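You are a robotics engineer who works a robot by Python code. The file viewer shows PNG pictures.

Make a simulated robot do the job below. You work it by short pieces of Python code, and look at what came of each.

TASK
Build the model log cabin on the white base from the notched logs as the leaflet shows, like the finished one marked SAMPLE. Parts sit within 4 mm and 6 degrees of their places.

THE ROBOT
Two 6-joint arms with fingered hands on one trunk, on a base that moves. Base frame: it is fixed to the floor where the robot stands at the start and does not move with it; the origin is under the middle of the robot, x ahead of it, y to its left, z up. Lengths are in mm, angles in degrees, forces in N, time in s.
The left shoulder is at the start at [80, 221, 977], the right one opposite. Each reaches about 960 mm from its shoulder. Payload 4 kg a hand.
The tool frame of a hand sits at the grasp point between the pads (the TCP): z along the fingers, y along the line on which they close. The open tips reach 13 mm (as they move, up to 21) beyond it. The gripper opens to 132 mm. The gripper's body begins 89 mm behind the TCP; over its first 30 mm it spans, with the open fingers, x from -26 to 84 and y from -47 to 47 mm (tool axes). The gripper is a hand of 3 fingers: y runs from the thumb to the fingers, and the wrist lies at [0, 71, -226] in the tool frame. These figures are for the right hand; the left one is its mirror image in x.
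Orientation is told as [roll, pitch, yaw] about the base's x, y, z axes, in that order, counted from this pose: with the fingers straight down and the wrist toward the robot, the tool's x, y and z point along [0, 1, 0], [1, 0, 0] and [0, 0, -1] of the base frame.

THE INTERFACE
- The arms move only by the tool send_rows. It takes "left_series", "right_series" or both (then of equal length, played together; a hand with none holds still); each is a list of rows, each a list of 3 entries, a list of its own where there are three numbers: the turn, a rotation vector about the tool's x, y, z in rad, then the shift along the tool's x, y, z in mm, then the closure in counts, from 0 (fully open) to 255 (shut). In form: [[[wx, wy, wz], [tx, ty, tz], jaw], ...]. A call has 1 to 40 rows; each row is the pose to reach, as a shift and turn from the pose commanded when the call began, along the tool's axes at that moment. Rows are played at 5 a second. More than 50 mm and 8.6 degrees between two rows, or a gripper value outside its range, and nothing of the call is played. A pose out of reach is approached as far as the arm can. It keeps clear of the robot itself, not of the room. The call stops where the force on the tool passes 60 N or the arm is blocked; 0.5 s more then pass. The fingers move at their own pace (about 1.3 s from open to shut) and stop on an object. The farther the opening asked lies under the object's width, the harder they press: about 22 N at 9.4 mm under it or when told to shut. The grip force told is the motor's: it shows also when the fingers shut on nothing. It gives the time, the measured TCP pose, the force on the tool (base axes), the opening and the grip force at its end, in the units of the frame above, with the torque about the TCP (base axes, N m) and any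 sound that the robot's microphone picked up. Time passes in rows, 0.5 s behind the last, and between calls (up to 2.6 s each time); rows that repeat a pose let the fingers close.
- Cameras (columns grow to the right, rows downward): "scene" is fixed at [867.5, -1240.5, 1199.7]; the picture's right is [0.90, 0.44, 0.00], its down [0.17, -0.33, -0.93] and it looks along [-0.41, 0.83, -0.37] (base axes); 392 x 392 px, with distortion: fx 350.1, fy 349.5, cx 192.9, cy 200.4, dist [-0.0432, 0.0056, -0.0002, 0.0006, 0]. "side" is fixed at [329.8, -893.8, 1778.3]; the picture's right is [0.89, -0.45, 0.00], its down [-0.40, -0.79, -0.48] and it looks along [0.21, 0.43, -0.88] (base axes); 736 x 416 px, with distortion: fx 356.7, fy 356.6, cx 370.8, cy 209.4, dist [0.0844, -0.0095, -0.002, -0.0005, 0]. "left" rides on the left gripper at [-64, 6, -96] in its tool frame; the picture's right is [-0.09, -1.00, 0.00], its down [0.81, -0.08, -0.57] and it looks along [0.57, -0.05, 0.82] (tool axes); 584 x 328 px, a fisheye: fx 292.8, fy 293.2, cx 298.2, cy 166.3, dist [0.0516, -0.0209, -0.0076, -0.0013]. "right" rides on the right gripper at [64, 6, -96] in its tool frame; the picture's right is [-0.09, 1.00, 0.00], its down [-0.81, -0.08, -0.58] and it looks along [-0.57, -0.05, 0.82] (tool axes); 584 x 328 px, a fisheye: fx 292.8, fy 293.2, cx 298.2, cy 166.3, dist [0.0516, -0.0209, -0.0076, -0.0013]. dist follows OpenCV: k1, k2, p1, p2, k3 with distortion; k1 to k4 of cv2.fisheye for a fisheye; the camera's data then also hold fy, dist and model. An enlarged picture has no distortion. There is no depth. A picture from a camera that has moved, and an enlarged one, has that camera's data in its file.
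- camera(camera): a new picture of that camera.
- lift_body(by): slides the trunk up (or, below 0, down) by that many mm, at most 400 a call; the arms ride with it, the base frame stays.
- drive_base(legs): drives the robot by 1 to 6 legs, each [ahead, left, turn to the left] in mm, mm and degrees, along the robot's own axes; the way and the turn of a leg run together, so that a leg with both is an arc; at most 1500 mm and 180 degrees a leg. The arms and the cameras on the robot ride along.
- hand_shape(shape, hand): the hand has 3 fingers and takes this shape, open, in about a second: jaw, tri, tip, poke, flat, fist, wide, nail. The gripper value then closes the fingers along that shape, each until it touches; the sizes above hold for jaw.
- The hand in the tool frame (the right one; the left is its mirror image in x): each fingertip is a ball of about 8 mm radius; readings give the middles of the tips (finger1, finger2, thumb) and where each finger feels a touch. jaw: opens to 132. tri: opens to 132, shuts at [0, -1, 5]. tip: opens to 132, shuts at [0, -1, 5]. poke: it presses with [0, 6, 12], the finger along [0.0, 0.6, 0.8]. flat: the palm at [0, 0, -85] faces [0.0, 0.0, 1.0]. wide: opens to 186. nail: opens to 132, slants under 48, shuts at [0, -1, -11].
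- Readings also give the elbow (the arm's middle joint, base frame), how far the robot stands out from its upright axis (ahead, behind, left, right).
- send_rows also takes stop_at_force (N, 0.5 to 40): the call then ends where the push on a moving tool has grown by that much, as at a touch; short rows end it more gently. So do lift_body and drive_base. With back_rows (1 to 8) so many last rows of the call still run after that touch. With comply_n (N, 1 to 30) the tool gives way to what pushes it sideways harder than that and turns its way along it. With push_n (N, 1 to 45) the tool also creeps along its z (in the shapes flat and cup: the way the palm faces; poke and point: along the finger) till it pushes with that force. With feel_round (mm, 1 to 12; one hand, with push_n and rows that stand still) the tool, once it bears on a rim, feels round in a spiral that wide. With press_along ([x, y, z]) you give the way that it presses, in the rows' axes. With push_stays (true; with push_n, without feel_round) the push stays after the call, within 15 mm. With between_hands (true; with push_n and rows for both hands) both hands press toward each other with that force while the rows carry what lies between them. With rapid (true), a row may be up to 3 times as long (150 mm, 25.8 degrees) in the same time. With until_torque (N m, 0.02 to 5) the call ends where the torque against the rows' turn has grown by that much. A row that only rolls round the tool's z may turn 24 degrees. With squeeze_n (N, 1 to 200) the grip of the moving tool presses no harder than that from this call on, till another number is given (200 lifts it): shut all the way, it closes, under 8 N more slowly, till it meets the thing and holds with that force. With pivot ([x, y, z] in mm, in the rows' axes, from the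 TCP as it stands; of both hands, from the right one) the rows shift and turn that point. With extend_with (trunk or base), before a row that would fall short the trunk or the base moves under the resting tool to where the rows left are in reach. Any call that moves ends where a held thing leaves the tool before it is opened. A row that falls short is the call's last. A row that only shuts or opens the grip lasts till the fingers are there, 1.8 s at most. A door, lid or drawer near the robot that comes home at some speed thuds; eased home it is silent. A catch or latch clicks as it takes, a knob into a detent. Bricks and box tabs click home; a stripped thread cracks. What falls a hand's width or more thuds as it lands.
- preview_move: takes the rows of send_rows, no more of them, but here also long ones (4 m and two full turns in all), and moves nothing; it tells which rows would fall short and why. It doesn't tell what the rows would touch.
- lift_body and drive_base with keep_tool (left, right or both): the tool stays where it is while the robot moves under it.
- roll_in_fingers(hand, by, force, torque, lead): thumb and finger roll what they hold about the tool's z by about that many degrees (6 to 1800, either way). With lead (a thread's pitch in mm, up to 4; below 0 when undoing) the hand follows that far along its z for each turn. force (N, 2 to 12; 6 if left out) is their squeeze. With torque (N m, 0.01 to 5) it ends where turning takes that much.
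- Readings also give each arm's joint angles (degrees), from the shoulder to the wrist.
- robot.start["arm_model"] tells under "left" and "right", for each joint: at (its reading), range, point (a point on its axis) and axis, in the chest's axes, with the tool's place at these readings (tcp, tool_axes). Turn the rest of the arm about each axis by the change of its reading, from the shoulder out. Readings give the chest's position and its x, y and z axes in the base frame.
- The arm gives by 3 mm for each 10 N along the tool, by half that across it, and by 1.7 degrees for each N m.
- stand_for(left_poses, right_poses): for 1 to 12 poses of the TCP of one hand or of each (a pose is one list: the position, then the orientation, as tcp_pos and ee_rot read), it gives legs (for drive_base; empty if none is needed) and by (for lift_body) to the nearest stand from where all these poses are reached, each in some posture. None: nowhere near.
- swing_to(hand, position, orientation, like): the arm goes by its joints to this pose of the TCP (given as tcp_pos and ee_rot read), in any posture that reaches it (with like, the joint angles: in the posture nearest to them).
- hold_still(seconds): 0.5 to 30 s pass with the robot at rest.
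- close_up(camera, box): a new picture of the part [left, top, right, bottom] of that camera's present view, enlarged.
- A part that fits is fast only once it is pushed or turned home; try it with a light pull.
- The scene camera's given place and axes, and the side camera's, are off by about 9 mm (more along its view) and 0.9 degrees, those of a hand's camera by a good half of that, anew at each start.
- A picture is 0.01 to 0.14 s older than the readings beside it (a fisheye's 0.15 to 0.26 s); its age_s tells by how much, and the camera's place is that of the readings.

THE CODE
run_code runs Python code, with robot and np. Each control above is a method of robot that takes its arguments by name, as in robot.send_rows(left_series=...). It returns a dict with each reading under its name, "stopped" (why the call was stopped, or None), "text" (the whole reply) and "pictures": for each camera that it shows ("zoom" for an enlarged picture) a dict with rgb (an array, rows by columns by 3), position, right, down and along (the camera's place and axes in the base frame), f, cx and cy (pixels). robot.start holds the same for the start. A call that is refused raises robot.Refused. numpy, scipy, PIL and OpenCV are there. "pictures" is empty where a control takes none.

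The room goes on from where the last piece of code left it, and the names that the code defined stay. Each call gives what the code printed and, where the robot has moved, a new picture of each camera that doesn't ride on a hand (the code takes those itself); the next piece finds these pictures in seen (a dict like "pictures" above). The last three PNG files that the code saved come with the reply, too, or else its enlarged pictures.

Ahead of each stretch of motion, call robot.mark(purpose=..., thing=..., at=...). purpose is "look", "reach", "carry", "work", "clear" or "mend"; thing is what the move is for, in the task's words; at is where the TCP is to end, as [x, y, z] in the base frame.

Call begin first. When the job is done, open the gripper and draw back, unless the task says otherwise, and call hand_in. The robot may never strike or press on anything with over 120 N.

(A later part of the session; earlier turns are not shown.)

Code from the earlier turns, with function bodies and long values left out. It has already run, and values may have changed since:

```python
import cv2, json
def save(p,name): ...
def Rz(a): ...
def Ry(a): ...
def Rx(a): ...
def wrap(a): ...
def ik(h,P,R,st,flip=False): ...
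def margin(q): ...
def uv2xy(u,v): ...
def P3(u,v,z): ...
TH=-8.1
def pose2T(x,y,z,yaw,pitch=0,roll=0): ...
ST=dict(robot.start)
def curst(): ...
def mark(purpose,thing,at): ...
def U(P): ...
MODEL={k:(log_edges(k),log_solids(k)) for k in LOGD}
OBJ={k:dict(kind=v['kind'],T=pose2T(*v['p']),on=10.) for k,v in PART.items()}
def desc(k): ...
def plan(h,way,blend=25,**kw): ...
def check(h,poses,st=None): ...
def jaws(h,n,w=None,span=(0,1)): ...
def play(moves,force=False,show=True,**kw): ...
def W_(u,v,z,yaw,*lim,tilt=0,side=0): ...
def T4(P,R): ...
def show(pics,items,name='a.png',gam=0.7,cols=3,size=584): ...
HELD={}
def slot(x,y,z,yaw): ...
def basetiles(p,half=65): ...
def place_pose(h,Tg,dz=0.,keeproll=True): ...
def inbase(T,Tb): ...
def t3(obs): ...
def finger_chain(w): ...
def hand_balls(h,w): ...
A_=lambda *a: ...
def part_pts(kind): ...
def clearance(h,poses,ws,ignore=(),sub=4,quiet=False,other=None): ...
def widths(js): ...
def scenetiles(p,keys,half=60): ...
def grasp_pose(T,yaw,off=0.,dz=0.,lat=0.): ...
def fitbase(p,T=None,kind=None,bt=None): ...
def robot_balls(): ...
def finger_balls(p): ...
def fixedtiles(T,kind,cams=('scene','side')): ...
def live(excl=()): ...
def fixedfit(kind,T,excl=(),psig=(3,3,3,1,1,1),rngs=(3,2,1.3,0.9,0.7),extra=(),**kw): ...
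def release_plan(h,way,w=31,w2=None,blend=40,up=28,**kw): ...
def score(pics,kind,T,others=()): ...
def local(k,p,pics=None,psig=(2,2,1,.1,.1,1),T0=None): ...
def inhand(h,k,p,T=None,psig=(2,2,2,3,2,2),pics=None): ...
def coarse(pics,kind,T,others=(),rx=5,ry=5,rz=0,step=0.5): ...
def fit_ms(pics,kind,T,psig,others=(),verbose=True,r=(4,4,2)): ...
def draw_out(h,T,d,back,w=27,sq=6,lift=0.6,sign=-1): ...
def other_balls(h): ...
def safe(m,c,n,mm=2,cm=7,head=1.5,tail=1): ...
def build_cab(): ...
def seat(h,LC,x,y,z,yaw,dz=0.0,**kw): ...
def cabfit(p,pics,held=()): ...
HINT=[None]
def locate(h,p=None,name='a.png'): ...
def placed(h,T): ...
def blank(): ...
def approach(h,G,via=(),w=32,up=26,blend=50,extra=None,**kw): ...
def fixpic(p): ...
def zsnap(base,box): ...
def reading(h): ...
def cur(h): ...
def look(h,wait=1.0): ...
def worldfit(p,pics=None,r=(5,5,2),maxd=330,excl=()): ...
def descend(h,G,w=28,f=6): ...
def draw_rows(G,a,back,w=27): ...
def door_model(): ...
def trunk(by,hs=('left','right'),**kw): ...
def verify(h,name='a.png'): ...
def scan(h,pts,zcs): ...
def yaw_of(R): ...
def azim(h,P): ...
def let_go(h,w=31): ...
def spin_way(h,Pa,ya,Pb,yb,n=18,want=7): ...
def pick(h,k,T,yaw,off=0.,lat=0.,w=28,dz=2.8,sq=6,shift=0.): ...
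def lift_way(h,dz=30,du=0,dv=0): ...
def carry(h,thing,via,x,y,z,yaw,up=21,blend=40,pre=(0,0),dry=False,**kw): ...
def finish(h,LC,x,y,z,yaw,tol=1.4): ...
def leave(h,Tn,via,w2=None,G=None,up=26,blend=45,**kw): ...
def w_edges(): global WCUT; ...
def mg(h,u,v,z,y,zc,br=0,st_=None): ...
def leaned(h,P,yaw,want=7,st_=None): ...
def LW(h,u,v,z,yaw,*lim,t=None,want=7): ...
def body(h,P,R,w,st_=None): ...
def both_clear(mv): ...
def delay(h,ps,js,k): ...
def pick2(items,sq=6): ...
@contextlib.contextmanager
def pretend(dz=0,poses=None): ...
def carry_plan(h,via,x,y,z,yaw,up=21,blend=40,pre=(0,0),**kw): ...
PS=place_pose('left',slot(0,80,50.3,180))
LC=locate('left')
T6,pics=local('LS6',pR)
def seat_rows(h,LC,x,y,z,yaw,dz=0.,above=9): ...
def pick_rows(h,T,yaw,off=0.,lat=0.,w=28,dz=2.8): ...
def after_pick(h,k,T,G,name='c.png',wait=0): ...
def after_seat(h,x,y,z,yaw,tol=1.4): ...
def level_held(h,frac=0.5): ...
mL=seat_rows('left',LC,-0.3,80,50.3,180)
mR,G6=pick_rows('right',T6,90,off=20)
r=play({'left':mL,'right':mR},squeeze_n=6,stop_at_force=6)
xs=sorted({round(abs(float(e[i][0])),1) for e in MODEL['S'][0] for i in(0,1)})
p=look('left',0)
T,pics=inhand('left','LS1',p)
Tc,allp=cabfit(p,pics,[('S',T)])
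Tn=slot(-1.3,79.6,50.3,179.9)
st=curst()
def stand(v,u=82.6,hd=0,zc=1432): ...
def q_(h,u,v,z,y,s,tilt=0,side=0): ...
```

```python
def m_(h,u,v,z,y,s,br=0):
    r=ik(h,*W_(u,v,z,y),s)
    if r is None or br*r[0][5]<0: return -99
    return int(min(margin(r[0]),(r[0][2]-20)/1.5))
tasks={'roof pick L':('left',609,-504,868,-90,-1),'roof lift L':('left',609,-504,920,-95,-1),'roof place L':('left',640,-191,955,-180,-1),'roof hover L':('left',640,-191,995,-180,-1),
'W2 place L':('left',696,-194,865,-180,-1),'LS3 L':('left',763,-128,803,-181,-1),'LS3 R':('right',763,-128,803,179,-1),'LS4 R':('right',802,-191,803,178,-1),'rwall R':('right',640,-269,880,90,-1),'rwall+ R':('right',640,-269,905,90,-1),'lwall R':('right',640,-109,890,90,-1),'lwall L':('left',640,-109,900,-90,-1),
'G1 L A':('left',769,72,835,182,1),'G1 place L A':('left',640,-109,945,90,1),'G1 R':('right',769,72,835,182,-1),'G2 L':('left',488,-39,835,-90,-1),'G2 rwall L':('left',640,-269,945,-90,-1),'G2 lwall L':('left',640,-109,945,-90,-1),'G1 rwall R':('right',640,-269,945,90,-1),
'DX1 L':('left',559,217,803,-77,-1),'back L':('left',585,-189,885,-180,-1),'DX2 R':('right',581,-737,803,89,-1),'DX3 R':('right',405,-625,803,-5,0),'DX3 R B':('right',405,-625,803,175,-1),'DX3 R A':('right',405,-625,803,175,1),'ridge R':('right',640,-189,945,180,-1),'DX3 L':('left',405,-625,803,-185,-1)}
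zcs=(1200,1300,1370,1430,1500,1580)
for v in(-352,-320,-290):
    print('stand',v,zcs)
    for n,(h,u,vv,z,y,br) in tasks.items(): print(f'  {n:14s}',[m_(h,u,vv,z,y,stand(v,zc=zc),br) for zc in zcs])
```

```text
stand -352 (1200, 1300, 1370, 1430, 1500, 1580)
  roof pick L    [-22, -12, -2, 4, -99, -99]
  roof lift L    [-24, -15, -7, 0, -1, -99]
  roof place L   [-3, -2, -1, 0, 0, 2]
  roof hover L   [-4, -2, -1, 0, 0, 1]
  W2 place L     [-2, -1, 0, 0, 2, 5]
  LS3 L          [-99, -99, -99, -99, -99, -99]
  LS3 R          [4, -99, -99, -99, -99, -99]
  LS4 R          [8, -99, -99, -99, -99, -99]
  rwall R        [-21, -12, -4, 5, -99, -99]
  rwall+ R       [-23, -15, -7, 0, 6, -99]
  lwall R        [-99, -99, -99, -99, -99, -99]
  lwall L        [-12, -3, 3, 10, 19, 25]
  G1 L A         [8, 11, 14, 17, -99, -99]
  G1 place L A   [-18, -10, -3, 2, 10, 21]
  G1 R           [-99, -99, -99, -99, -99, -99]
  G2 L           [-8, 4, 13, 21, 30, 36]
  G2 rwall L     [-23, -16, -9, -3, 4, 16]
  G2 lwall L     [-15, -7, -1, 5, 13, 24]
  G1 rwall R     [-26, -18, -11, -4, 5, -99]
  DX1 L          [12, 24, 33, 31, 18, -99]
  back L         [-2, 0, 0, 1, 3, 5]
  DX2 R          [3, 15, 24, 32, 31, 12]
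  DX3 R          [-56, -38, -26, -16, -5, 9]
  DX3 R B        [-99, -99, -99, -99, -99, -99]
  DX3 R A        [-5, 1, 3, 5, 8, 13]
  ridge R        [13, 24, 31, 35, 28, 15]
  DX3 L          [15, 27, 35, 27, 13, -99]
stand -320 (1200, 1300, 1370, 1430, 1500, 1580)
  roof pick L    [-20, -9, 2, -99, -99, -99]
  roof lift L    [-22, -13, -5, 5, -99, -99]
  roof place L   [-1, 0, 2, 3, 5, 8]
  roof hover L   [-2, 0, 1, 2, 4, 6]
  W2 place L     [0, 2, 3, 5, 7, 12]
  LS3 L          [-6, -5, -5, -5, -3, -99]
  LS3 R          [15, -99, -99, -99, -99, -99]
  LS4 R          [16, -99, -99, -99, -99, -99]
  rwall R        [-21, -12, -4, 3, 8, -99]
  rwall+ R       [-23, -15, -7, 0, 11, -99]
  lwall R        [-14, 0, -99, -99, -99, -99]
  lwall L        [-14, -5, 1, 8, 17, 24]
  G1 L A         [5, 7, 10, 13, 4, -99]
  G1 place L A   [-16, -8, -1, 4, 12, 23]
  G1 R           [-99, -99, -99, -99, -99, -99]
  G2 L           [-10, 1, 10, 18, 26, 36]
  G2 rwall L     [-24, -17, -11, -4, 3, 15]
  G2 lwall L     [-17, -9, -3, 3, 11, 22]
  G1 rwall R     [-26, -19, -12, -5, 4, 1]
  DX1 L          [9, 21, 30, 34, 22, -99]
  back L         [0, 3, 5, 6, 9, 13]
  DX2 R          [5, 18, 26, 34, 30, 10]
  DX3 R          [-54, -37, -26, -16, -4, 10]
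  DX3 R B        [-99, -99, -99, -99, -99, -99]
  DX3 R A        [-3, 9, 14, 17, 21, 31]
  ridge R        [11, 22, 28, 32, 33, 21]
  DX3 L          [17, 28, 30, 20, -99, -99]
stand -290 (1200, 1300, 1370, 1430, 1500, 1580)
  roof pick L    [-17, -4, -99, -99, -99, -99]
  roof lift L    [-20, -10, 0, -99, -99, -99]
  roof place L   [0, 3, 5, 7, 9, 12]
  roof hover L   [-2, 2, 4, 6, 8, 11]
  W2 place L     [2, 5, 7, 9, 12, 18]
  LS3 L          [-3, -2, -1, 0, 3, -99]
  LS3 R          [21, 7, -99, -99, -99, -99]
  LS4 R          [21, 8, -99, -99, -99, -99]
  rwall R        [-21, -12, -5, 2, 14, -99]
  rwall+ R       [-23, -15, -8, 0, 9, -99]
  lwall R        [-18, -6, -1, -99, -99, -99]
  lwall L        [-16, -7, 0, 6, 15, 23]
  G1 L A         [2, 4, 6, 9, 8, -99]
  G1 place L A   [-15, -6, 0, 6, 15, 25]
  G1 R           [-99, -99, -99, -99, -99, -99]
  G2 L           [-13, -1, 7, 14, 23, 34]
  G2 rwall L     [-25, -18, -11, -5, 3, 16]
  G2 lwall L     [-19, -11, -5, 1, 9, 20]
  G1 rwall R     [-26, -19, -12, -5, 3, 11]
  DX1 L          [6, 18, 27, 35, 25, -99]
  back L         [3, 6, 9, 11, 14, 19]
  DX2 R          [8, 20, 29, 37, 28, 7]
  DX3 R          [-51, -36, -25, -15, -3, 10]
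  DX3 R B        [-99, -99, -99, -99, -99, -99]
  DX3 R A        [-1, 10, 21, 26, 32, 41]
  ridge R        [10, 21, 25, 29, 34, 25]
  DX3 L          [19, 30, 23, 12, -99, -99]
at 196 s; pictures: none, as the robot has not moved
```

```python
GL=grasp_pose(OBJ['LL1']['T'],-66,off=18,dz=2.6,lat=-1); print(U(GL[0]),yaw_of(GL[1]))
psL,jsL=leave('left',Tn,[LW('left',600,-30,900,-80)],G=GL,w2=32)
psR,jsR=carry_plan('right',[lift_way('right',30),LW('right',722,-640,900,90),LW('right',700,-500,915,96),LW('right',668,-350,902,98,want=4)],0,-80,50.3,0,up=20,mm=1.5,head=2.5)
mv={'right':(psR,jsR),'left':(psL,jsL)}; both_clear(mv)
```

```text
[516.7  40.5 802.8] -66.37656698326701
left: 16 rows, min margin 9.8 at row 7, last 15.6, min elbow 73, max joint step 7
 clear: hand-W1_ -0.2@0.0, hand-LS1_ 4.9@3.2, hand-LS2_ 11.1@0.0, hand-DL2_ 11.8@0.0, hand-LL1 14.9@16.0
right: 19 rows, min margin 6.5 at row 13, last 11.4, min elbow 30, max joint step 10
 clear: held-W1_ 9.5@19.0, held-LL2_ 9.5@19.0, held-DX2 14.8@1.2, hand-DX2 15.2@0.0, hand-W1_ 16.9@19.0
 between the arms [302 301 300 294 282 274 269 263 255 247 225 190 151 120 100  92  91  90  90]
at 196 s; pictures: none, as the robot has not moved
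```

```python
PS=place_pose('right',slot(0,-80,50.3,0))
mark('carry','short light log to the right wall (left hand lets go and reaches for the long light log)',PS[0])
r=play(mv); assert r['stopped'] is None
LC=locate('right')
pL=look('left',0); T1,pics=local('LL1',pL); print(desc(T1)); show(pics,[('L',T1)],'c.png',size=300)
```

```text
t=201.0 stopped=None chest z 1432.3
 r uvz=[ 660.2 -266.9  875.5] rpy=[-0.2  0.2 88.6] F=[0.3, 0.1, -0.7] w=16.8 g=6.3 q=[ -37.3   44.6   36.7  -31.7 -106.2  -53.6]
 l uvz=[516.1  41.3 826.9] rpy=[  0.3  -0.5 -66.2] F=[0.3, 0.7, 0.2] w=32.1 g=0.0 q=[ 16.2   1.5  94.3 -39.7 -99.1 -87.5]
 right_touch: [[10.3, 10.0, 5.7], [-12.0, 10.3, 4.9], [-0.4, -9.7, 4.2]]
 left joints allow a turn about the tool's z of: [80.0, -20.0]
 right joints allow a turn about the tool's z of: [20.0, -110.0]
right by camera [ 660.8 -265.9  876.1] [-0.   0.2 88.6] minus reading [0.6 1.  0.6]
 fit S scores [46. 47. 47. 47.] change [ 0.34  0.61 -0.01] [-1.14 -0.46 -0.47]
 in hand: centre [19.87 -0.26  2.65] axis [-57.29   0.74  -0.72] up [  0.74   1.8  -57.27]
 fit S scores [232. 233. 115. 123.] change [ 0.15 -0.93 -0.64] [ 0.41 -0.01  0.  ]
 fixed cameras: in base frame [  0.74 -77.66  70.55] yaw -0.42 pitch 0.77 roll -1.56
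 cabin fit [261. 247. 254.] [-0.   0.4  0.6]
 hand camera: in base frame [  0.15 -77.04  70.67] yaw -0.77 pitch 0.76 roll -2.07
left by camera [517.3  41.7 827.3] [  0.2  -0.5 -66.3] minus reading [1.2 0.3 0.4]
 fit L scores [62. 62. 62. 62.] change [ 0.38 -0.19 -0.05] [-0.02 -0.01  0.02]
[500.7  33.2 800.1  23.6]
at 201 s; pictures: scene, side, a.png, c.png
```

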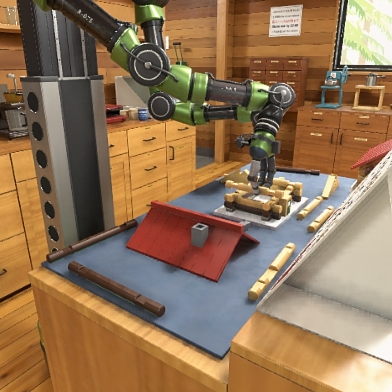

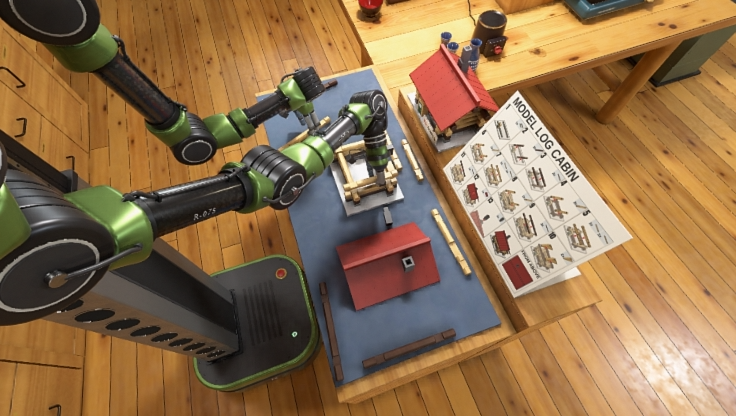

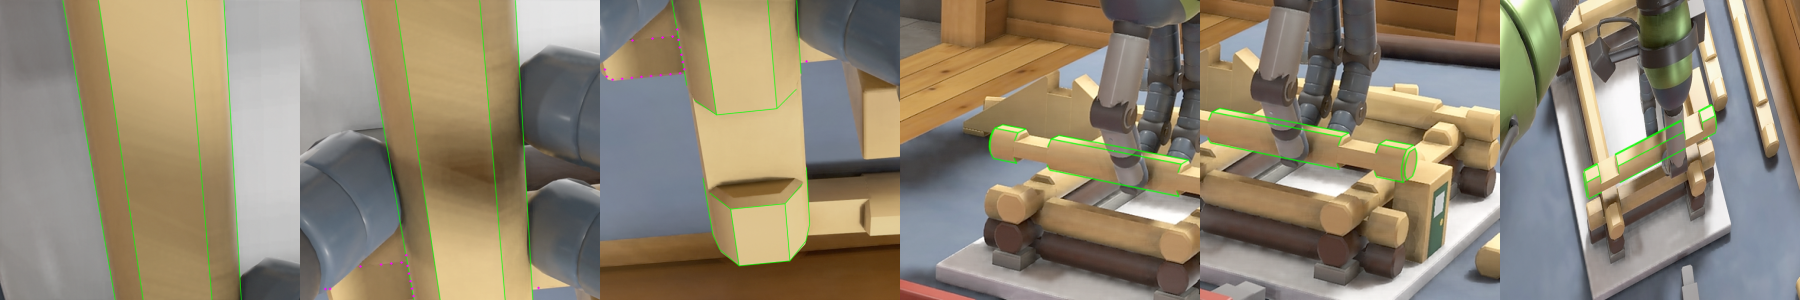

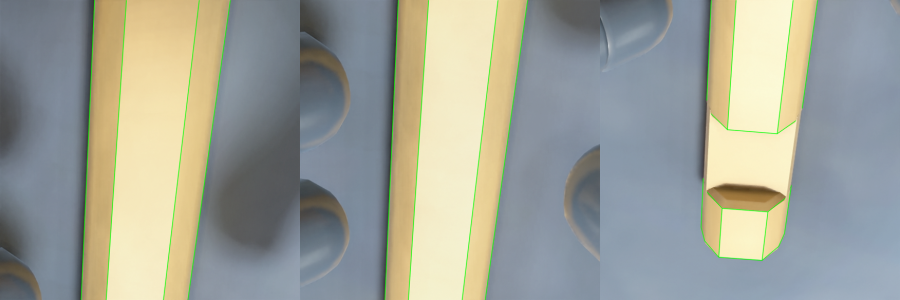

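```python
mR=seat_rows('right',LC,0,-80,50.3,0); mL,G1_=pick_rows('left',T1,-66,off=17)
mark('carry','short light log into the right wall (left hand grips the long light log)',PS[0])
r=play({'left':mL,'right':mR},squeeze_n=6,stop_at_force=6)
if r['stopped'] is None: after_pick('left','LL1',T1,G1_,wait=1.0)
Tn=after_seat('right',0,-80,50.3,0)
```

```text
right: 7 rows, min margin -99.0 at row 4, last -99.0, min elbow 0, max joint step 4
goal [ 660.3 -268.4  855.5]
left: 8 rows, min margin 16.4 at row 0, last 18.9, min elbow 89, max joint step 1
t=204.3 stopped=None chest z 1432.3
 l uvz=[515.2  40.2 803.8] rpy=[  0.1  -0.1 -66.3] F=[0.1, -0.5, -0.3] w=16.5 g=5.5 q=[ 15.8   1.5  90.1 -39.8 -96.3 -84.7]
 r uvz=[ 660.8 -272.   854.3] rpy=[ 0.4  0.5 89. ] F=[0.1, 0.0, 0.8] w=15.6 g=5.5 q=[ -37.    47.7   27.   -31.3 -100.7  -51. ]
 left_touch: [[-11.7, 9.7, 4.9], [10.9, 9.5, 6.2], [0.7, -9.6, 3.7]]
 right_touch: [[11.0, 9.3, 3.8], [-12.2, 9.1, 3.8], [-0.8, -9.7, 2.3]]
 left joints allow a turn about the tool's z of: [80.0, -30.0]
 right joints allow a turn about the tool's z of: [0.0, -110.0]
left by camera [515.5  40.2 802.4] [  0.    0.  -66.4] minus reading [ 0.3 -0.  -1.4]
 fit L scores [55. 55. 55. 55.] change [0.46 0.23 0.58] [ 1.55 -0.06  0.65]
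 in hand: centre [-16.54  -0.23   2.22] axis [57.3  -0.65 -0.07] up [ -0.05   1.53 -57.28]
right by camera [ 658.8 -271.6  856. ] [ 0.4  0.7 89.1] minus reading [-2.   0.4  1.7]
 fit S scores [191. 109.  95. 131.] change [2.17 0.53 2.29] [-0.61 -0.05 -0.31]
 in base frame [  0.83 -81.92  53.53] yaw -0.25 pitch 0.34 roll -3.09
Traceback (most recent call last):
  File "code112", line 5, in <module>
    Tn=after_seat('right',0,-80,50.3,0)
  File "code106", line 15, in after_seat
    assert np.abs(D[:2,3]-[x,y]).max()<tol and abs(D[2,3]-z)<1.3 and abs(D[2,0])<0.02,'not seated'
           ^^^^^^^^^^^^^^^^^^^^^^^^^^^^^^^^^^^^^^^^^^^^^^^^^^^^^^^^^^^^^^^^^^^^^^^^^^
AssertionError: not seated
at 204 s; pictures: scene, side, c.png, a.png
```

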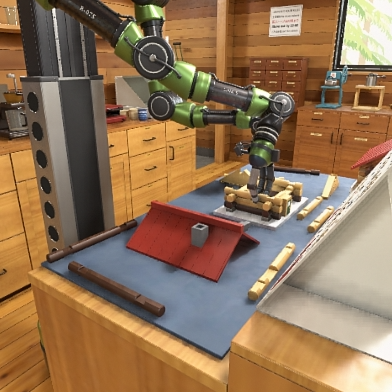

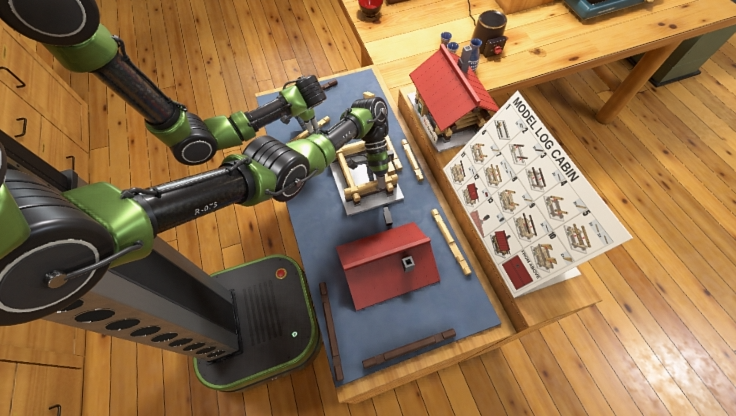

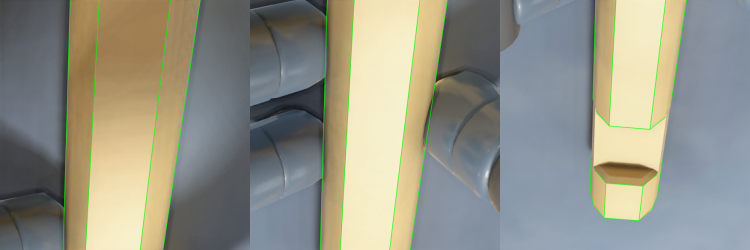

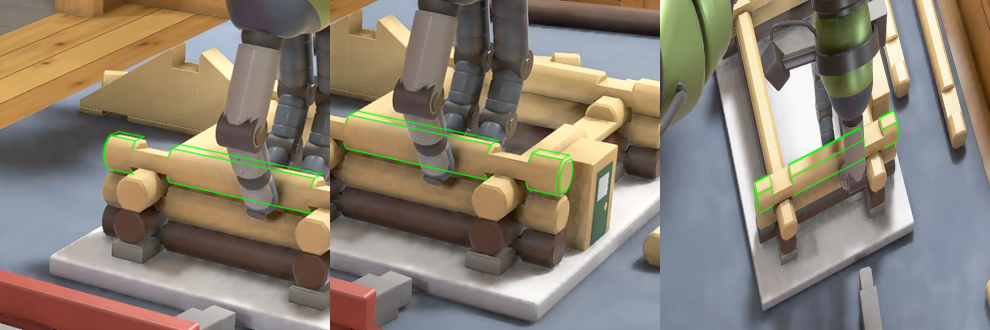

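```python
LC=locate('right')
```

```text
right by camera [ 658.8 -271.6  856. ] [ 0.4  0.7 89.1] minus reading [-2.   0.4  1.7]
 fit S scores [22. 33. 29. 49.] change [ 0.28 -0.37  2.4 ] [-10.06  -0.33  -0.52]
 in hand: centre [19.61 -0.55  0.24] axis [-57.29   0.27  -1.11] up [  1.14  11.78 -56.06]
 fit S scores [227. 227. 117. 120.] change [ 1.88  1.28 -0.9 ] [0.32 0.24 0.04]
 fixed cameras: in base frame [  0.85 -81.78  52.53] yaw -0.43 pitch 0.43 roll -12.23
 cabin fit [158. 164. 164.] [-1.8 -1.2  0.9]
 hand camera: in base frame [  0.26 -81.6   52.82] yaw -0.73 pitch 0.7 roll -12.62
at 204 s; pictures: a.png
```

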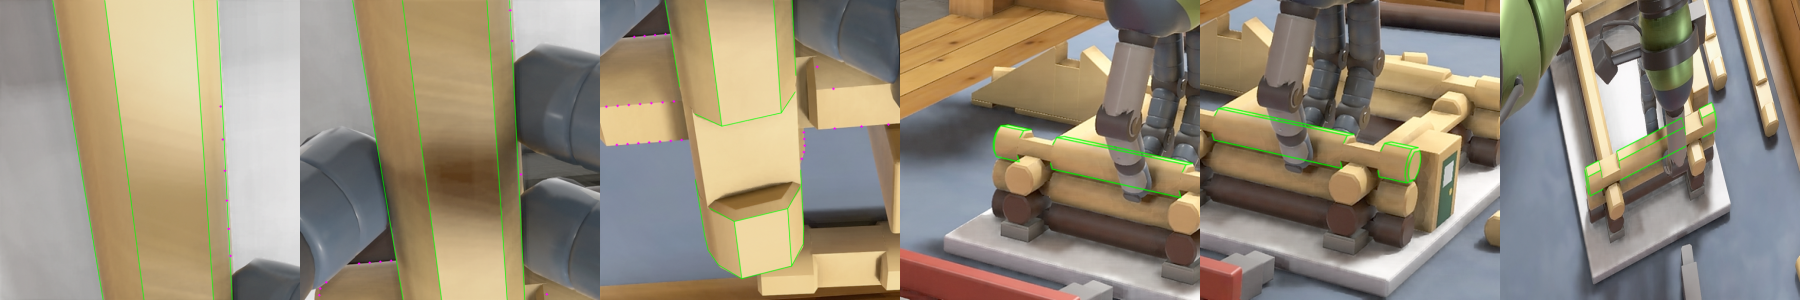

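```python
P,R=cur('right'); d=P3(-0.4,2.1,0)
ps=[(P+d*0.6+[0,0,0.4],R),(P+d+[0,0,0.2],R),(P+d+[0,0,-1.0],R),(P+d+[0,0,-2.2],R)]
mark('mend','short light log into its notches in the right wall',ps[-1][0])
r=play({'right':(ps,jaws('right',len(ps)))},stop_at_force=4)
LC=locate('right')
```

```text
t=205.5 stopped=None chest z 1432.3
 r uvz=[ 660.5 -268.9  853.2] rpy=[ 0.4  0.5 89. ] F=[0.3, -0.4, 1.3] w=15.7 g=6.4 q=[-37.2  48.9  24.4 -31.1 -99.5 -50.1]
 left_touch: [[-12.0, 9.9, 5.6], [11.4, 10.0, 6.3], [-0.3, -9.9, 3.6]]
 right_touch: [[11.8, 9.7, 4.0], [-11.9, 9.9, 3.9], [-0.3, -11.0, 3.6]]
 right joints allow a turn about the tool's z of: [0.0, -110.0]
right by camera [ 661.4 -268.1  854. ] [ 0.4  0.5 89. ] minus reading [0.9 0.8 0.8]
 fit S scores [48. 48. 48. 48.] change [-0.33 -0.19  0.6 ] [1.37 0.41 0.51]
 in hand: centre [19.95 -0.62 -0.39] axis [-57.29   0.69  -0.61] up [  0.72  10.44 -56.34]
 fit S scores [213. 214. 116. 115.] change [-0.39  0.11 -0.5 ] [0.51 0.21 0.06]
 fixed cameras: in base frame [  0.74 -79.37  51.72] yaw -0.05 pitch 0.04 roll -10.45
 cabin fit [178. 165. 167.] [ 0.8 -0.7  0.4]
 hand camera: in base frame [  0.01 -78.66  51.91] yaw -0.29 pitch 0.23 roll -11.04
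at 205 s; pictures: scene, side, a.png
```

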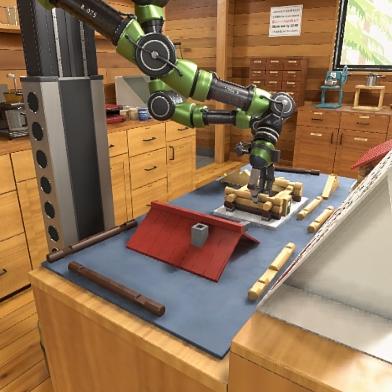

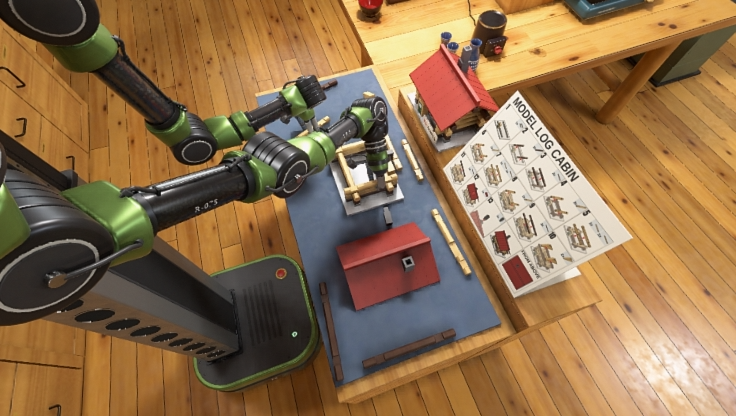

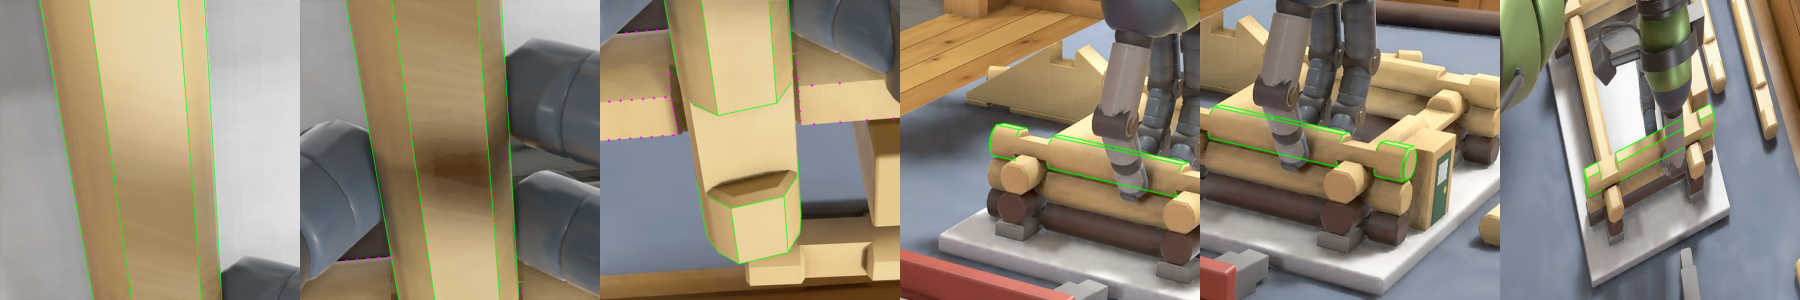

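```python
for w in(17,28,40,50,60,75):
    B=hand_balls('right',w); th=B[B[:,1]<-1]; th=th[th[:,2]>-75]; i=np.argmin(th[:,1]-th[:,3]); print(w,'thumb out',round(th[i,1]-th[i,3],1),'at z',round(th[i,2],1))
for S in MODEL['room'][1]: print([(n.round(2).tolist(),round(c,1)) for n,c in S])
print(desc('W2'),desc('LS4'),desc('LS3'))
for lat,w in((0,28),(3,32),(5,38),(7,42)):
    G=grasp_pose(OBJ['W2']['T'],182,off=-48,dz=2.8,lat=-1+lat)
    with pretend(0,{'right':G}): print(lat,w,U(G[0]),end=''); clearance('right',[G],w)
```

```text
17 thumb out -58.0 at z -44.8
28 thumb out -59.9 at z -47.0
40 thumb out -62.1 at z -49.5
50 thumb out -63.8 at z -51.7
60 thumb out -65.4 at z -54.0
75 thumb out -67.9 at z -54.2
[([1.0, 0.0, 0.0], 1300), ([0.0, 1.0, 0.0], 72), ([0.0, 0.0, 1.0], 859), ([-1.0, -0.0, -0.0], -865), ([-0.0, -1.0, -0.0], 800), ([-0.0, -0.0, -1.0], -600)]
[([1.0, 0.0, 0.0], 1075), ([0.0, 1.0, 0.0], 28), ([0.0, 0.0, 1.0], 1045), ([-1.0, -0.0, -0.0], -874), ([-0.0, -1.0, -0.0], 235), ([-0.0, -0.0, -1.0], -859)]
[([-0.84, 0.0, 0.54], np.float64(-260.4)), ([0.0, 1.0, 0.0], -290), ([-0.0, -1.0, -0.0], 725), ([0.0, 0.0, 1.0], 1135), ([-0.0, -0.0, -1.0], -859), ([1.0, 0.0, 0.0], 1200)]
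[([1.0, 0.0, 0.0], 880), ([0.0, 1.0, 0.0], -100), ([0.0, 0.0, 1.0], 900), ([-1.0, -0.0, -0.0], -876), ([-0.0, -1.0, -0.0], 235), ([-0.0, -0.0, -1.0], -859)]
[ 808.2 -501.7  800.2  -87.5] [ 814.3 -191.   800.3  -91.8] [ 763.3 -127.9  800.3  -91.1]
0 28 [ 806.1 -453.8  803.1] clear: held-W2 -17.6@0.0, hand-room -4.4@0.0, hand-W2 3.4@0.0, hand-roof 22.1@0.0
3 32 [ 803.1 -453.9  803.1] clear: held-W2 -17.3@0.0, hand-room -2.9@0.0, hand-W2 3.6@0.0, hand-roof 18.8@0.0
5 38 [ 801.2 -454.   803.1] clear: held-W2 -15.8@0.0, hand-room -4.2@0.0, hand-W2 4.6@0.0, hand-roof 16.1@0.0
7 42 [ 799.2 -454.1  803.1] clear: held-W2 -13.9@0.0, hand-room -5.0@0.0, hand-W2 4.6@0.0, hand-roof 13.5@0.0
at 205 s; pictures: none, as the robot has not moved
```

```python
MODEL['room'][1][2]=[(np.array([-0.84,0,0.54]),-260.4-1.5)]+MODEL['room'][1][2][1:]+[(np.array([-0.96,0,-0.28]),-0.96*863.5-0.28*859),(np.array([-1.,0,0]),-863.5)]
Tn=slot(0.4,-79.7,50.3,-0.1)
GR=grasp_pose(OBJ['W2']['T'],182,off=-47,dz=2.6,lat=9); print(U(GR[0]),yaw_of(GR[1]))
psR,jsR=leave('right',Tn,[LW('right',700,-310,905,120),LW('right',780,-420,895,170)],G=GR,w2=50,mm=-100,cm=3)
psL,jsL=carry_plan('left',[lift_way('left',35),LW('left',540,-20,905,-105),LW('left',578,-170,905,-170)],-55,0,60.3,-90,head=2.5)
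mv={'right':(psR,jsR),'left':(psL,jsL)}; both_clear(mv)
```

```text
[ 796.2 -455.2  802.9] 182.45513784620087
right: 22 rows, min margin -99.0 at row 0, last 5.6, min elbow 0, max joint step 11
 clear: hand-W1_ 4.7@0.0, hand-LS6_ 5.4@3.5, hand-room 8.3@21.0, hand-LS5_ 10.4@0.0, hand-roof 13.6@22.0
left: 22 rows, min margin 3.2 at row 19, last 3.3, min elbow 90, max joint step 6
 clear: held-LS6_ 10.5@22.0, held-LS1_ 10.5@22.0, held-G2 12.5@1.0, hand-G2 19.4@0.0, held-LL2_ 20.5@22.0
 between the arms [ 91  89  88  80  71  72  75  79  85  94 104 115 128 141 154 168 175 170 163 163 162 162]
at 205 s; pictures: none, as the robot has not moved
```

```python
PS=place_pose('left',slot(-55,0,60.3,-90))
mark('carry','long light log to the back wall (right hand lets go and reaches for the second window log)',PS[0])
r=play(mv); assert r['stopped'] is None
def recheck(k,**kw):
    T=OBJ[k]['T']; kind=OBJ[k]['kind']; ft=fixedtiles(T,kind); Tf=fit_ms(ft,kind,T,(3,3,3,2,.6,.4),live([k])+[(OBJ[HELD[h][0]]['kind'],T4(*cur(h))@HELD[h][1]) for h in HELD],r=(2.5,2.5,2),verbose=False); print(k,end=''); inbase(Tf,OBJ['base']['T']); return Tf,ft
Tf,ft=recheck('LS6_'); show(ft,[('S',Tf)],'d.png',size=330)
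LC=locate('left')
pR=look('right',0); T2,pics=local('W2',pR); print(desc(T2)); show(pics,[('W',T2)],'c.png',size=300)
```

```text
t=211.0 stopped=None chest z 1432.2
 r uvz=[ 795.5 -455.6  827.4] rpy=[  0.   -0.6 182.6] F=[0.3, 0.6, 0.6] w=48.8 g=0.0 q=[ -11.6   33.9   47.8   -8.   -42.8 -167.2]
 l uvz=[ 585.7 -204.9  883.9] rpy=[ -0.4  -0.7 179.4] F=[0.1, 0.4, -0.7] w=15.5 g=6.1 q=[ -12.1   -2.8  108.5   -8.3  -67.  -168. ]
 left_touch: [[-11.6, 9.4, 5.5], [10.4, 9.2, 5.2], [0.6, -11.4, 4.0]]
 left joints allow a turn about the tool's z of: [0.0, -90.0]
 right joints allow a turn about the tool's z of: [50.0, 0.0]
LS6_ in base frame [  0.61 -79.16  49.57] yaw 0.33 pitch 0.05 roll -0.65
left by camera [ 586.8 -206.2  884.1] [ -0.4  -0.5 179.3] minus reading [ 1.1 -1.3  0.2]
 fit L scores [51. 37. 50. 50.] change [ 0.13  0.51 -0.92] [-0.43 -2.07  0.05]
 in hand: centre [-16.42  -0.76   3.13] axis [57.26 -0.65 -2.14] up [ -2.13   1.12 -57.25]
 fit L scores [129. 129. 129. 129.] change [ 0.25 -1.23  0.04] [-0.13 -0.01 -0.04]
 fixed cameras: in base frame [-54.11  -1.25  78.92] yaw -89.82 pitch 1.75 roll 0.49
 cabin fit [229. 229. 229.] [ 1.  -0.  -0.4]
 hand camera: in base frame [-53.88  -0.45  79.33] yaw -90.21 pitch 1.82 roll 0.6
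right by camera [ 796.9 -456.7  828.5] [ -0.1  -0.5 182.6] minus reading [ 1.4 -1.2  1.1]
 fit W scores [68. 27. 69. 57.] change [0.68 2.43 1.18] [ 0.11 -0.07 -0.08]
[ 810.7 -502.3  801.4  -87.6]
at 211 s; pictures: scene, side, d.png, a.png, c.png
```

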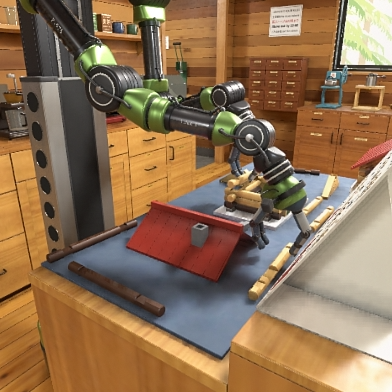

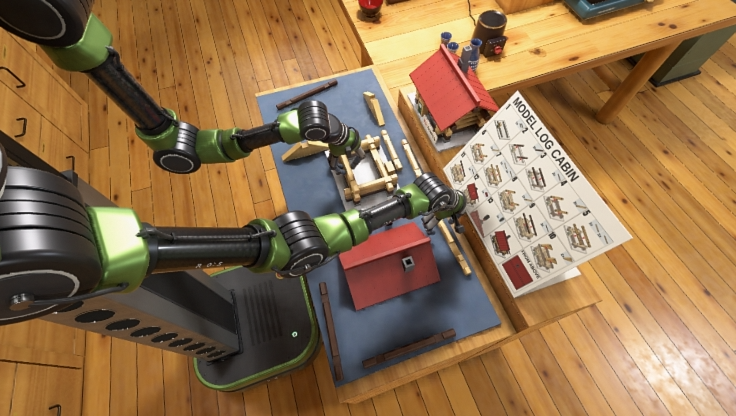

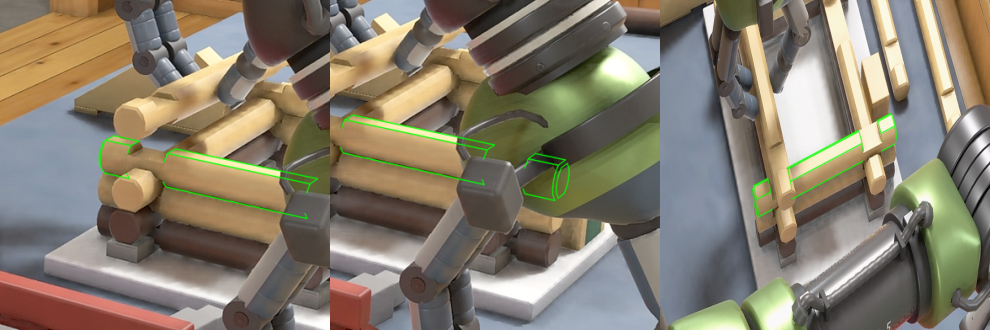

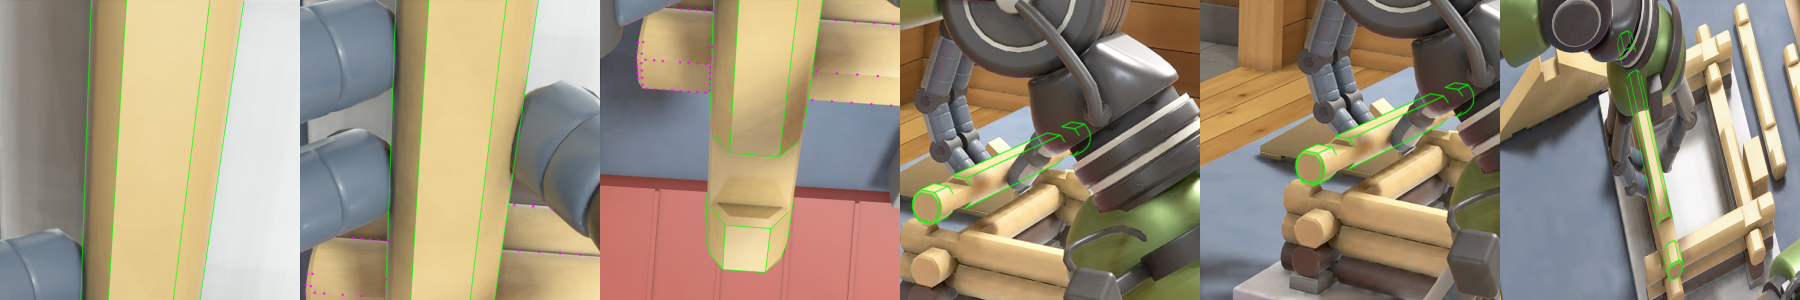

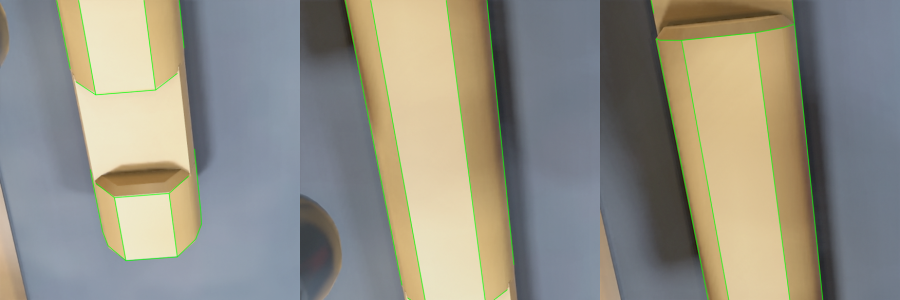

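```python
OBJ['LS6_']['T']=slot(0.5,-79.4,50.3,0.1)
level_held('left',0.4)
mL=seat_rows('left',LC,-55,0,60.3,-90)
G2_=grasp_pose(T2,182,off=-49,dz=2.6,lat=10); ps,js=descend('right',G2_,52); mR=(ps+[G2_,(G2_[0]+[0,0,0.2],G2_[1])],js+[js[-1],255.]); print(U(G2_[0]))
mark('carry','long light log into the back wall (right hand grips the second window log)',PS[0])
r=play({'left':mL,'right':mR},squeeze_n=6,stop_at_force=6)
if r['stopped'] is None: after_pick('right','W2',T2,G2_,wait=1.0)
Tn=after_seat('left',-55,0,60.3,-90)
```

```text
assumed in hand [-16.4  -0.8   2.9] [57.3 -0.7 -1.3]
left: 7 rows, min margin 3.8 at row 0, last 4.5, min elbow 105, max joint step 1
goal [ 585.8 -205.4  864.9]
right: 8 rows, min margin 5.1 at row 0, last 7.8, min elbow 35, max joint step 2
[ 797.6 -453.8  804. ]
t=213.7 stopped=None chest z 1432.2
 l uvz=[ 586.4 -204.9  865.1] rpy=[ -1.1  -0.5 179.3] F=[0.5, -0.2, -0.6] w=16.0 g=5.6 q=[ -12.5   -3.3  105.9   -9.4  -64.  -167.3]
 r uvz=[ 796.7 -453.6  803. ] rpy=[  0.1   0.2 182.6] F=[0.9, -0.2, 2.4] w=32.0 g=0.1 q=[ -11.9   35.7   40.3   -9.9  -36.4 -165.1]
 left_touch: [[-12.0, 9.9, 5.4], [11.4, 9.5, 5.5], [0.4, -10.8, 3.4]]
 right_touch: [None, None, [0.1, -28.4, 14.8]]
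 left joints allow a turn about the tool's z of: [0.0, -100.0]
 right joints allow a turn about the tool's z of: [40.0, 0.0]
Traceback (most recent call last):
  File "code118", line 7, in <module>
    if r['stopped'] is None: after_pick('right','W2',T2,G2_,wait=1.0)
                             ~~~~~~~~~~^^^^^^^^^^^^^^^^^^^^^^^^^^^^^^
  File "code106", line 10, in after_pick
    assert 13<ST[h+'_grip_width']<21 and ST[h+'_gripper_force']>3.5,'no good grip'
           ^^^^^^^^^^^^^^^^^^^^^^^^^^^^^^^^^^^^^^^^^^^^^^^^^^^^^^^^
AssertionError: no good grip
at 214 s; pictures: scene, side
```

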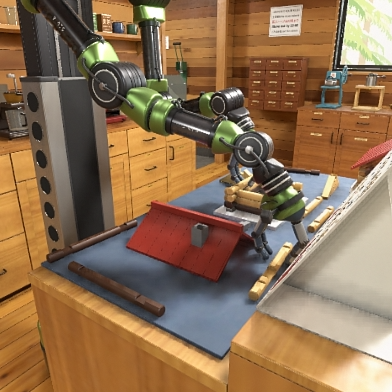

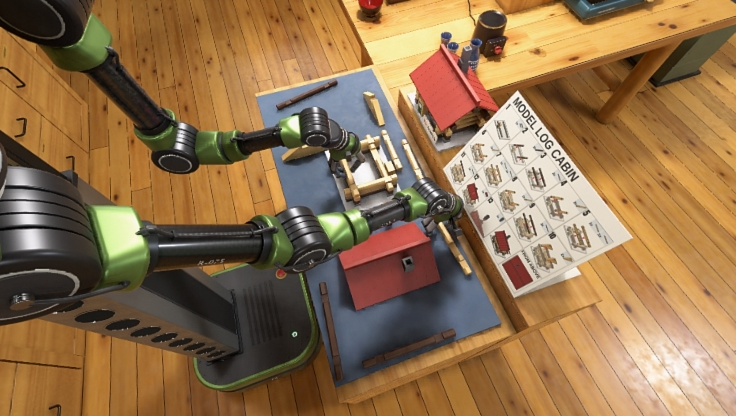

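```python
print(ST['right_fingertips'])
rr=robot.camera(camera='right'); print({k:v for k,v in rr.items() if k.startswith('right') or k in('text','time_s')})
save(cv2.resize(rr['pictures']['right']['rgb'],None,fx=2,fy=2,interpolation=cv2.INTER_CUBIC),'c.png')
Tn=after_seat('left',-55,0,60.3,-90)
```

```text
[[11.7, 24.0, 4.8], [-12.5, 25.0, 6.0], [0.2, -26.3, 5.9]]
{'text': 'taken'}
left by camera [ 584.7 -206.5  865.9] [ -1.   -0.5 179.3] minus reading [-1.7 -1.6  0.8]
 fit L scores [119. 119. 120. 119.] change [-0.9  -0.27  0.11] [-0.8   0.35 -0.25]
 in base frame [-55.17  -0.37  61.2 ] yaw -90.11 pitch -0.14 roll -0.13
at 214 s; pictures: c.png, a.png
```

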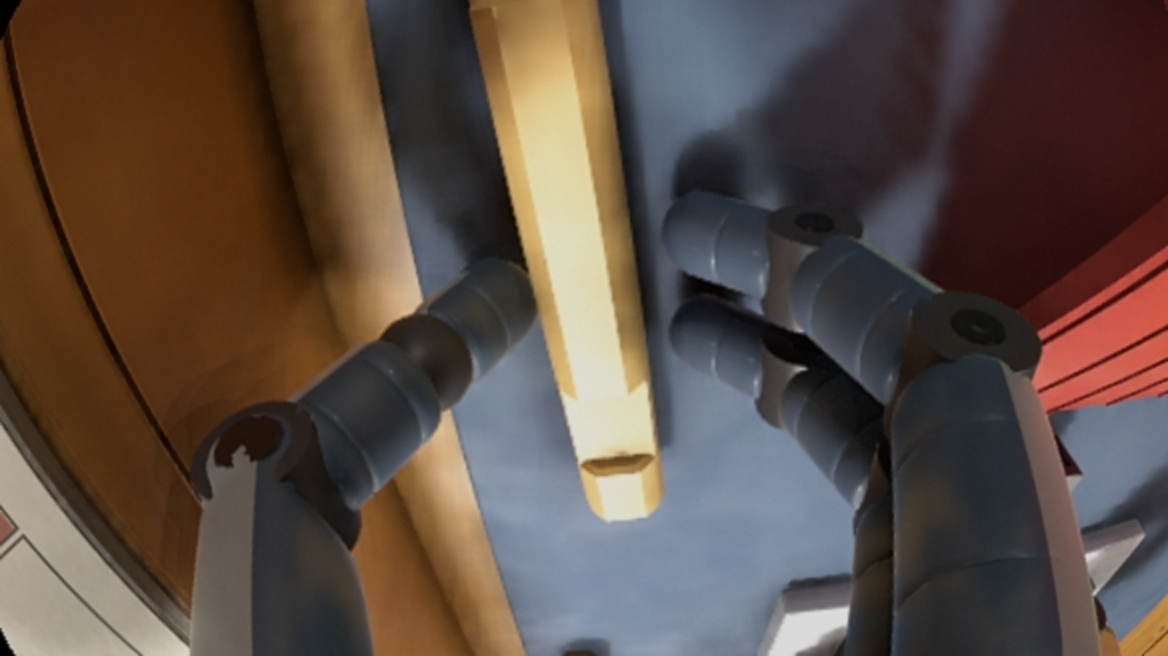

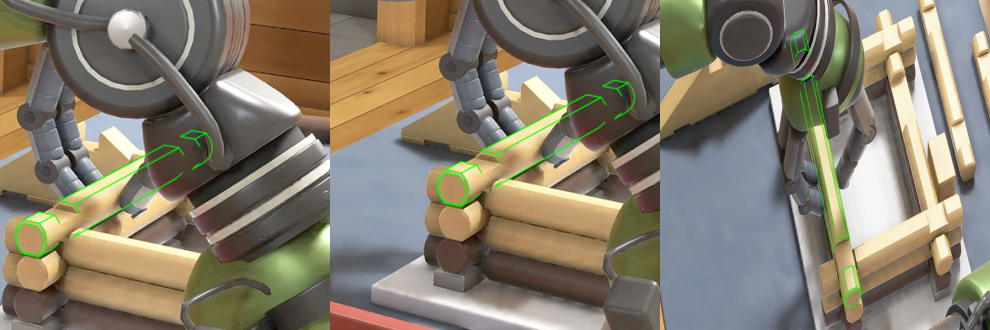

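```python
P,R=cur('right'); PL,RL=cur('left')
mark('reach','second window log',P+[0,0,1.2])
r=play({'right':([(P+[0,0,1.2],R)]*3,[255.]*3)},squeeze_n=6)
print(ST['right_fingertips'])
pR=look('right'); save(cv2.resize(pR['rgb'],None,fx=2,fy=2,interpolation=cv2.INTER_CUBIC),'c.png')
```

```text
t=214.9 stopped=None chest z 1432.1
 r uvz=[ 796.5 -452.4  802.2] rpy=[  0.1  -0.1 182.6] F=[-0.9, 0.7, 0.8] w=16.9 g=6.4 q=[ -11.9   35.8   40.1   -9.8  -36.6 -165.1]
 left_mean force: [0.11, 0.45, -0.14]
 left_touch: [[-11.8, 9.2, 4.7], [10.9, 9.2, 4.7], [-0.2, -10.1, 3.5]]
 right_mean force: [-0.15, -0.11, 1.41]
 right_touch: [[10.9, 11.1, 5.0], [-12.2, 12.2, 7.4], [-0.6, -10.0, 3.2]]
 right joints allow a turn about the tool's z of: [40.0, 0.0]
[[11.6, 15.9, 4.6], [-12.3, 16.6, 4.9], [-0.4, -16.5, 4.0]]
right by camera [ 795.3 -452.4  803.3] [  0.1  -0.  182.7] minus reading [-1.2 -0.   1.1]
at 215 s; pictures: scene, side, c.png
```

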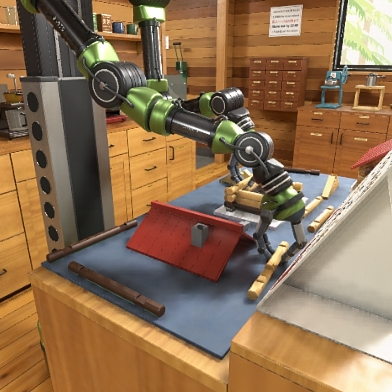

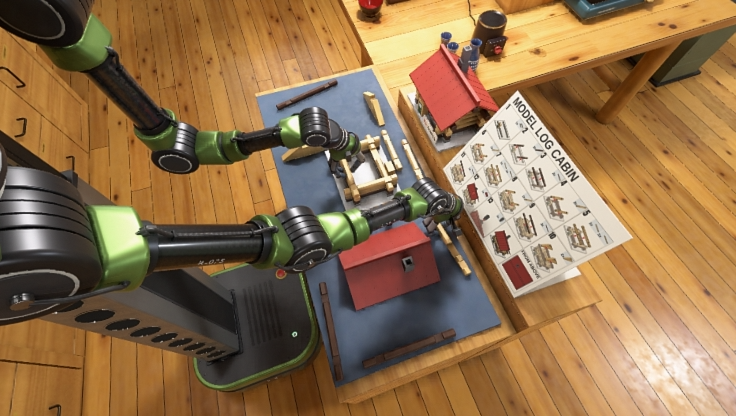

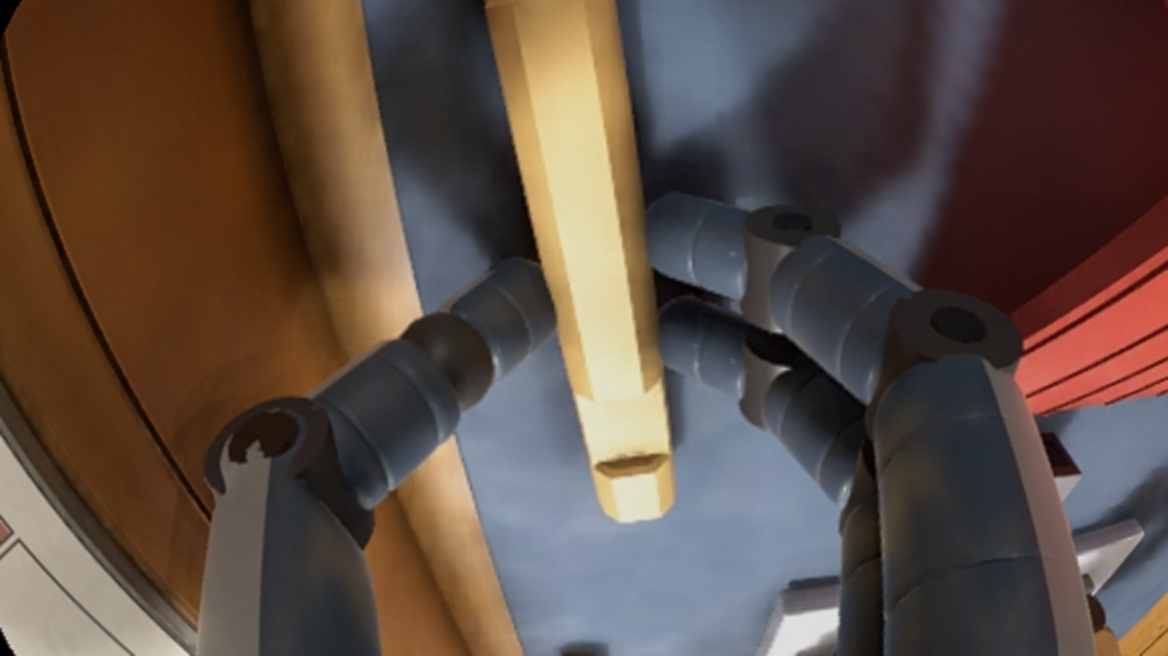

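```python
T=after_pick('right','W2',T2,G2_,name='a.png')
st=curst(); HL=np.eye(4); HL[:3,:3]=np.diag([-1.,-1,1]); HL[:3,3]=[-5.0,0,2.8]   # W2 in the left tool frame
def pair(u,v,z,b,a=0,c=0):
    Rr=Rz(TH)@Rz(c)@Ry(b)@Rx(a)@np.array([[0,-1,0],[0,0,1],[-1,0,0.]]); Tr=T4(P3(u,v,z),Rr); Tl=Tr@HELD['right'][1]@np.linalg.inv(HL); return Tr,Tl
for u,v,z in((680,-350,1060),(640,-350,1060),(680,-350,1120)):
  for b in(-30,-15,0,15,30):
    Tr,Tl=pair(u,v,z,b); a=ik('right',Tr[:3,3],Tr[:3,:3],st); c=ik('left',Tl[:3,3],Tl[:3,:3],st); print(u,v,z,b,a and a[0].round(),c and c[0].round(),U(Tl[:3,3]))
```

```text
right by camera [ 795.3 -452.4  803.3] [  0.1  -0.  182.7] minus reading [-1.2 -0.   1.1]
 fit W scores [16. 16. 12.  7.] change [1.45 1.55 0.29] [1.71 0.11 1.13]
 in hand: centre [50.45 -1.55  2.24] axis [57.29 -1.13  0.02] up [  0.05   1.82 -57.27]
680 -350 1060 -30 [ -0.  13.  75. 114. -57. 141.] [  2.  19.  60. 117. -64. 132.] [ 704.1 -345.  1021.4]
680 -350 1060 -15 [ -0.  11.  80. 101. -52. 162.] [  2.  15.  67. 107. -57. 152.] [ 693.2 -345.  1016.5]
680 -350 1060 0 [  -0.   11.   84.   86.  -50. -174.] [  2.  12.  74.  94. -54. 174.] [ 681.5 -345.  1014.6]
680 -350 1060 15 [  -0.   11.   86.   72.  -54. -152.] [   2.   10.   80.   80.  -55. -163.] [ 669.7 -345.  1015.7]
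680 -350 1060 30 [  -0.   12.   88.   62.  -61. -133.] [   2.    9.   84.   68.  -60. -142.] [ 658.6 -345.  1019.9]
640 -350 1060 -30 [ -0.   6.  84. 113. -57. 143.] [  2.  12.  70. 116. -63. 135.] [ 664.1 -345.  1021.4]
640 -350 1060 -15 [ -0.   5.  88. 100. -51. 165.] [  2.   9.  76. 105. -57. 154.] [ 653.2 -345.  1016.5]
640 -350 1060 0 [  -0.    4.   92.   85.  -51. -172.] [  3.   6.  82.  92. -54. 176.] [ 641.5 -345.  1014.6]
640 -350 1060 15 [  -0.    5.   94.   71.  -54. -150.] [   3.    4.   87.   79.  -55. -161.] [ 629.7 -345.  1015.7]
640 -350 1060 30 [  -0.    6.   96.   61.  -62. -131.] [   3.    3.   92.   67.  -61. -141.] [ 618.6 -345.  1019.9]
680 -350 1120 -30 [ -0.  12.  86. 107. -54. 152.] [  2.  17.  73. 112. -60. 144.] [ 704.1 -345.  1081.4]
680 -350 1120 -15 [ -0.  11.  90.  93. -50. 175.] [  2.  14.  79. 100. -55. 164.] [ 693.2 -345.  1076.5]
680 -350 1120 0 [  -0.   11.   93.   78.  -52. -162.] [   2.   12.   85.   86.  -54. -173.] [ 681.5 -345.  1074.6]
680 -350 1120 15 [  -0.   12.   95.   66.  -57. -141.] [   2.   10.   90.   73.  -57. -151.] [ 669.7 -345.  1075.7]
680 -350 1120 30 [  -0.   14.   96.   58.  -66. -123.] [   2.   10.   94.   63.  -64. -132.] [ 658.6 -345.  1079.9]
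at 215 s; pictures: a.png
```

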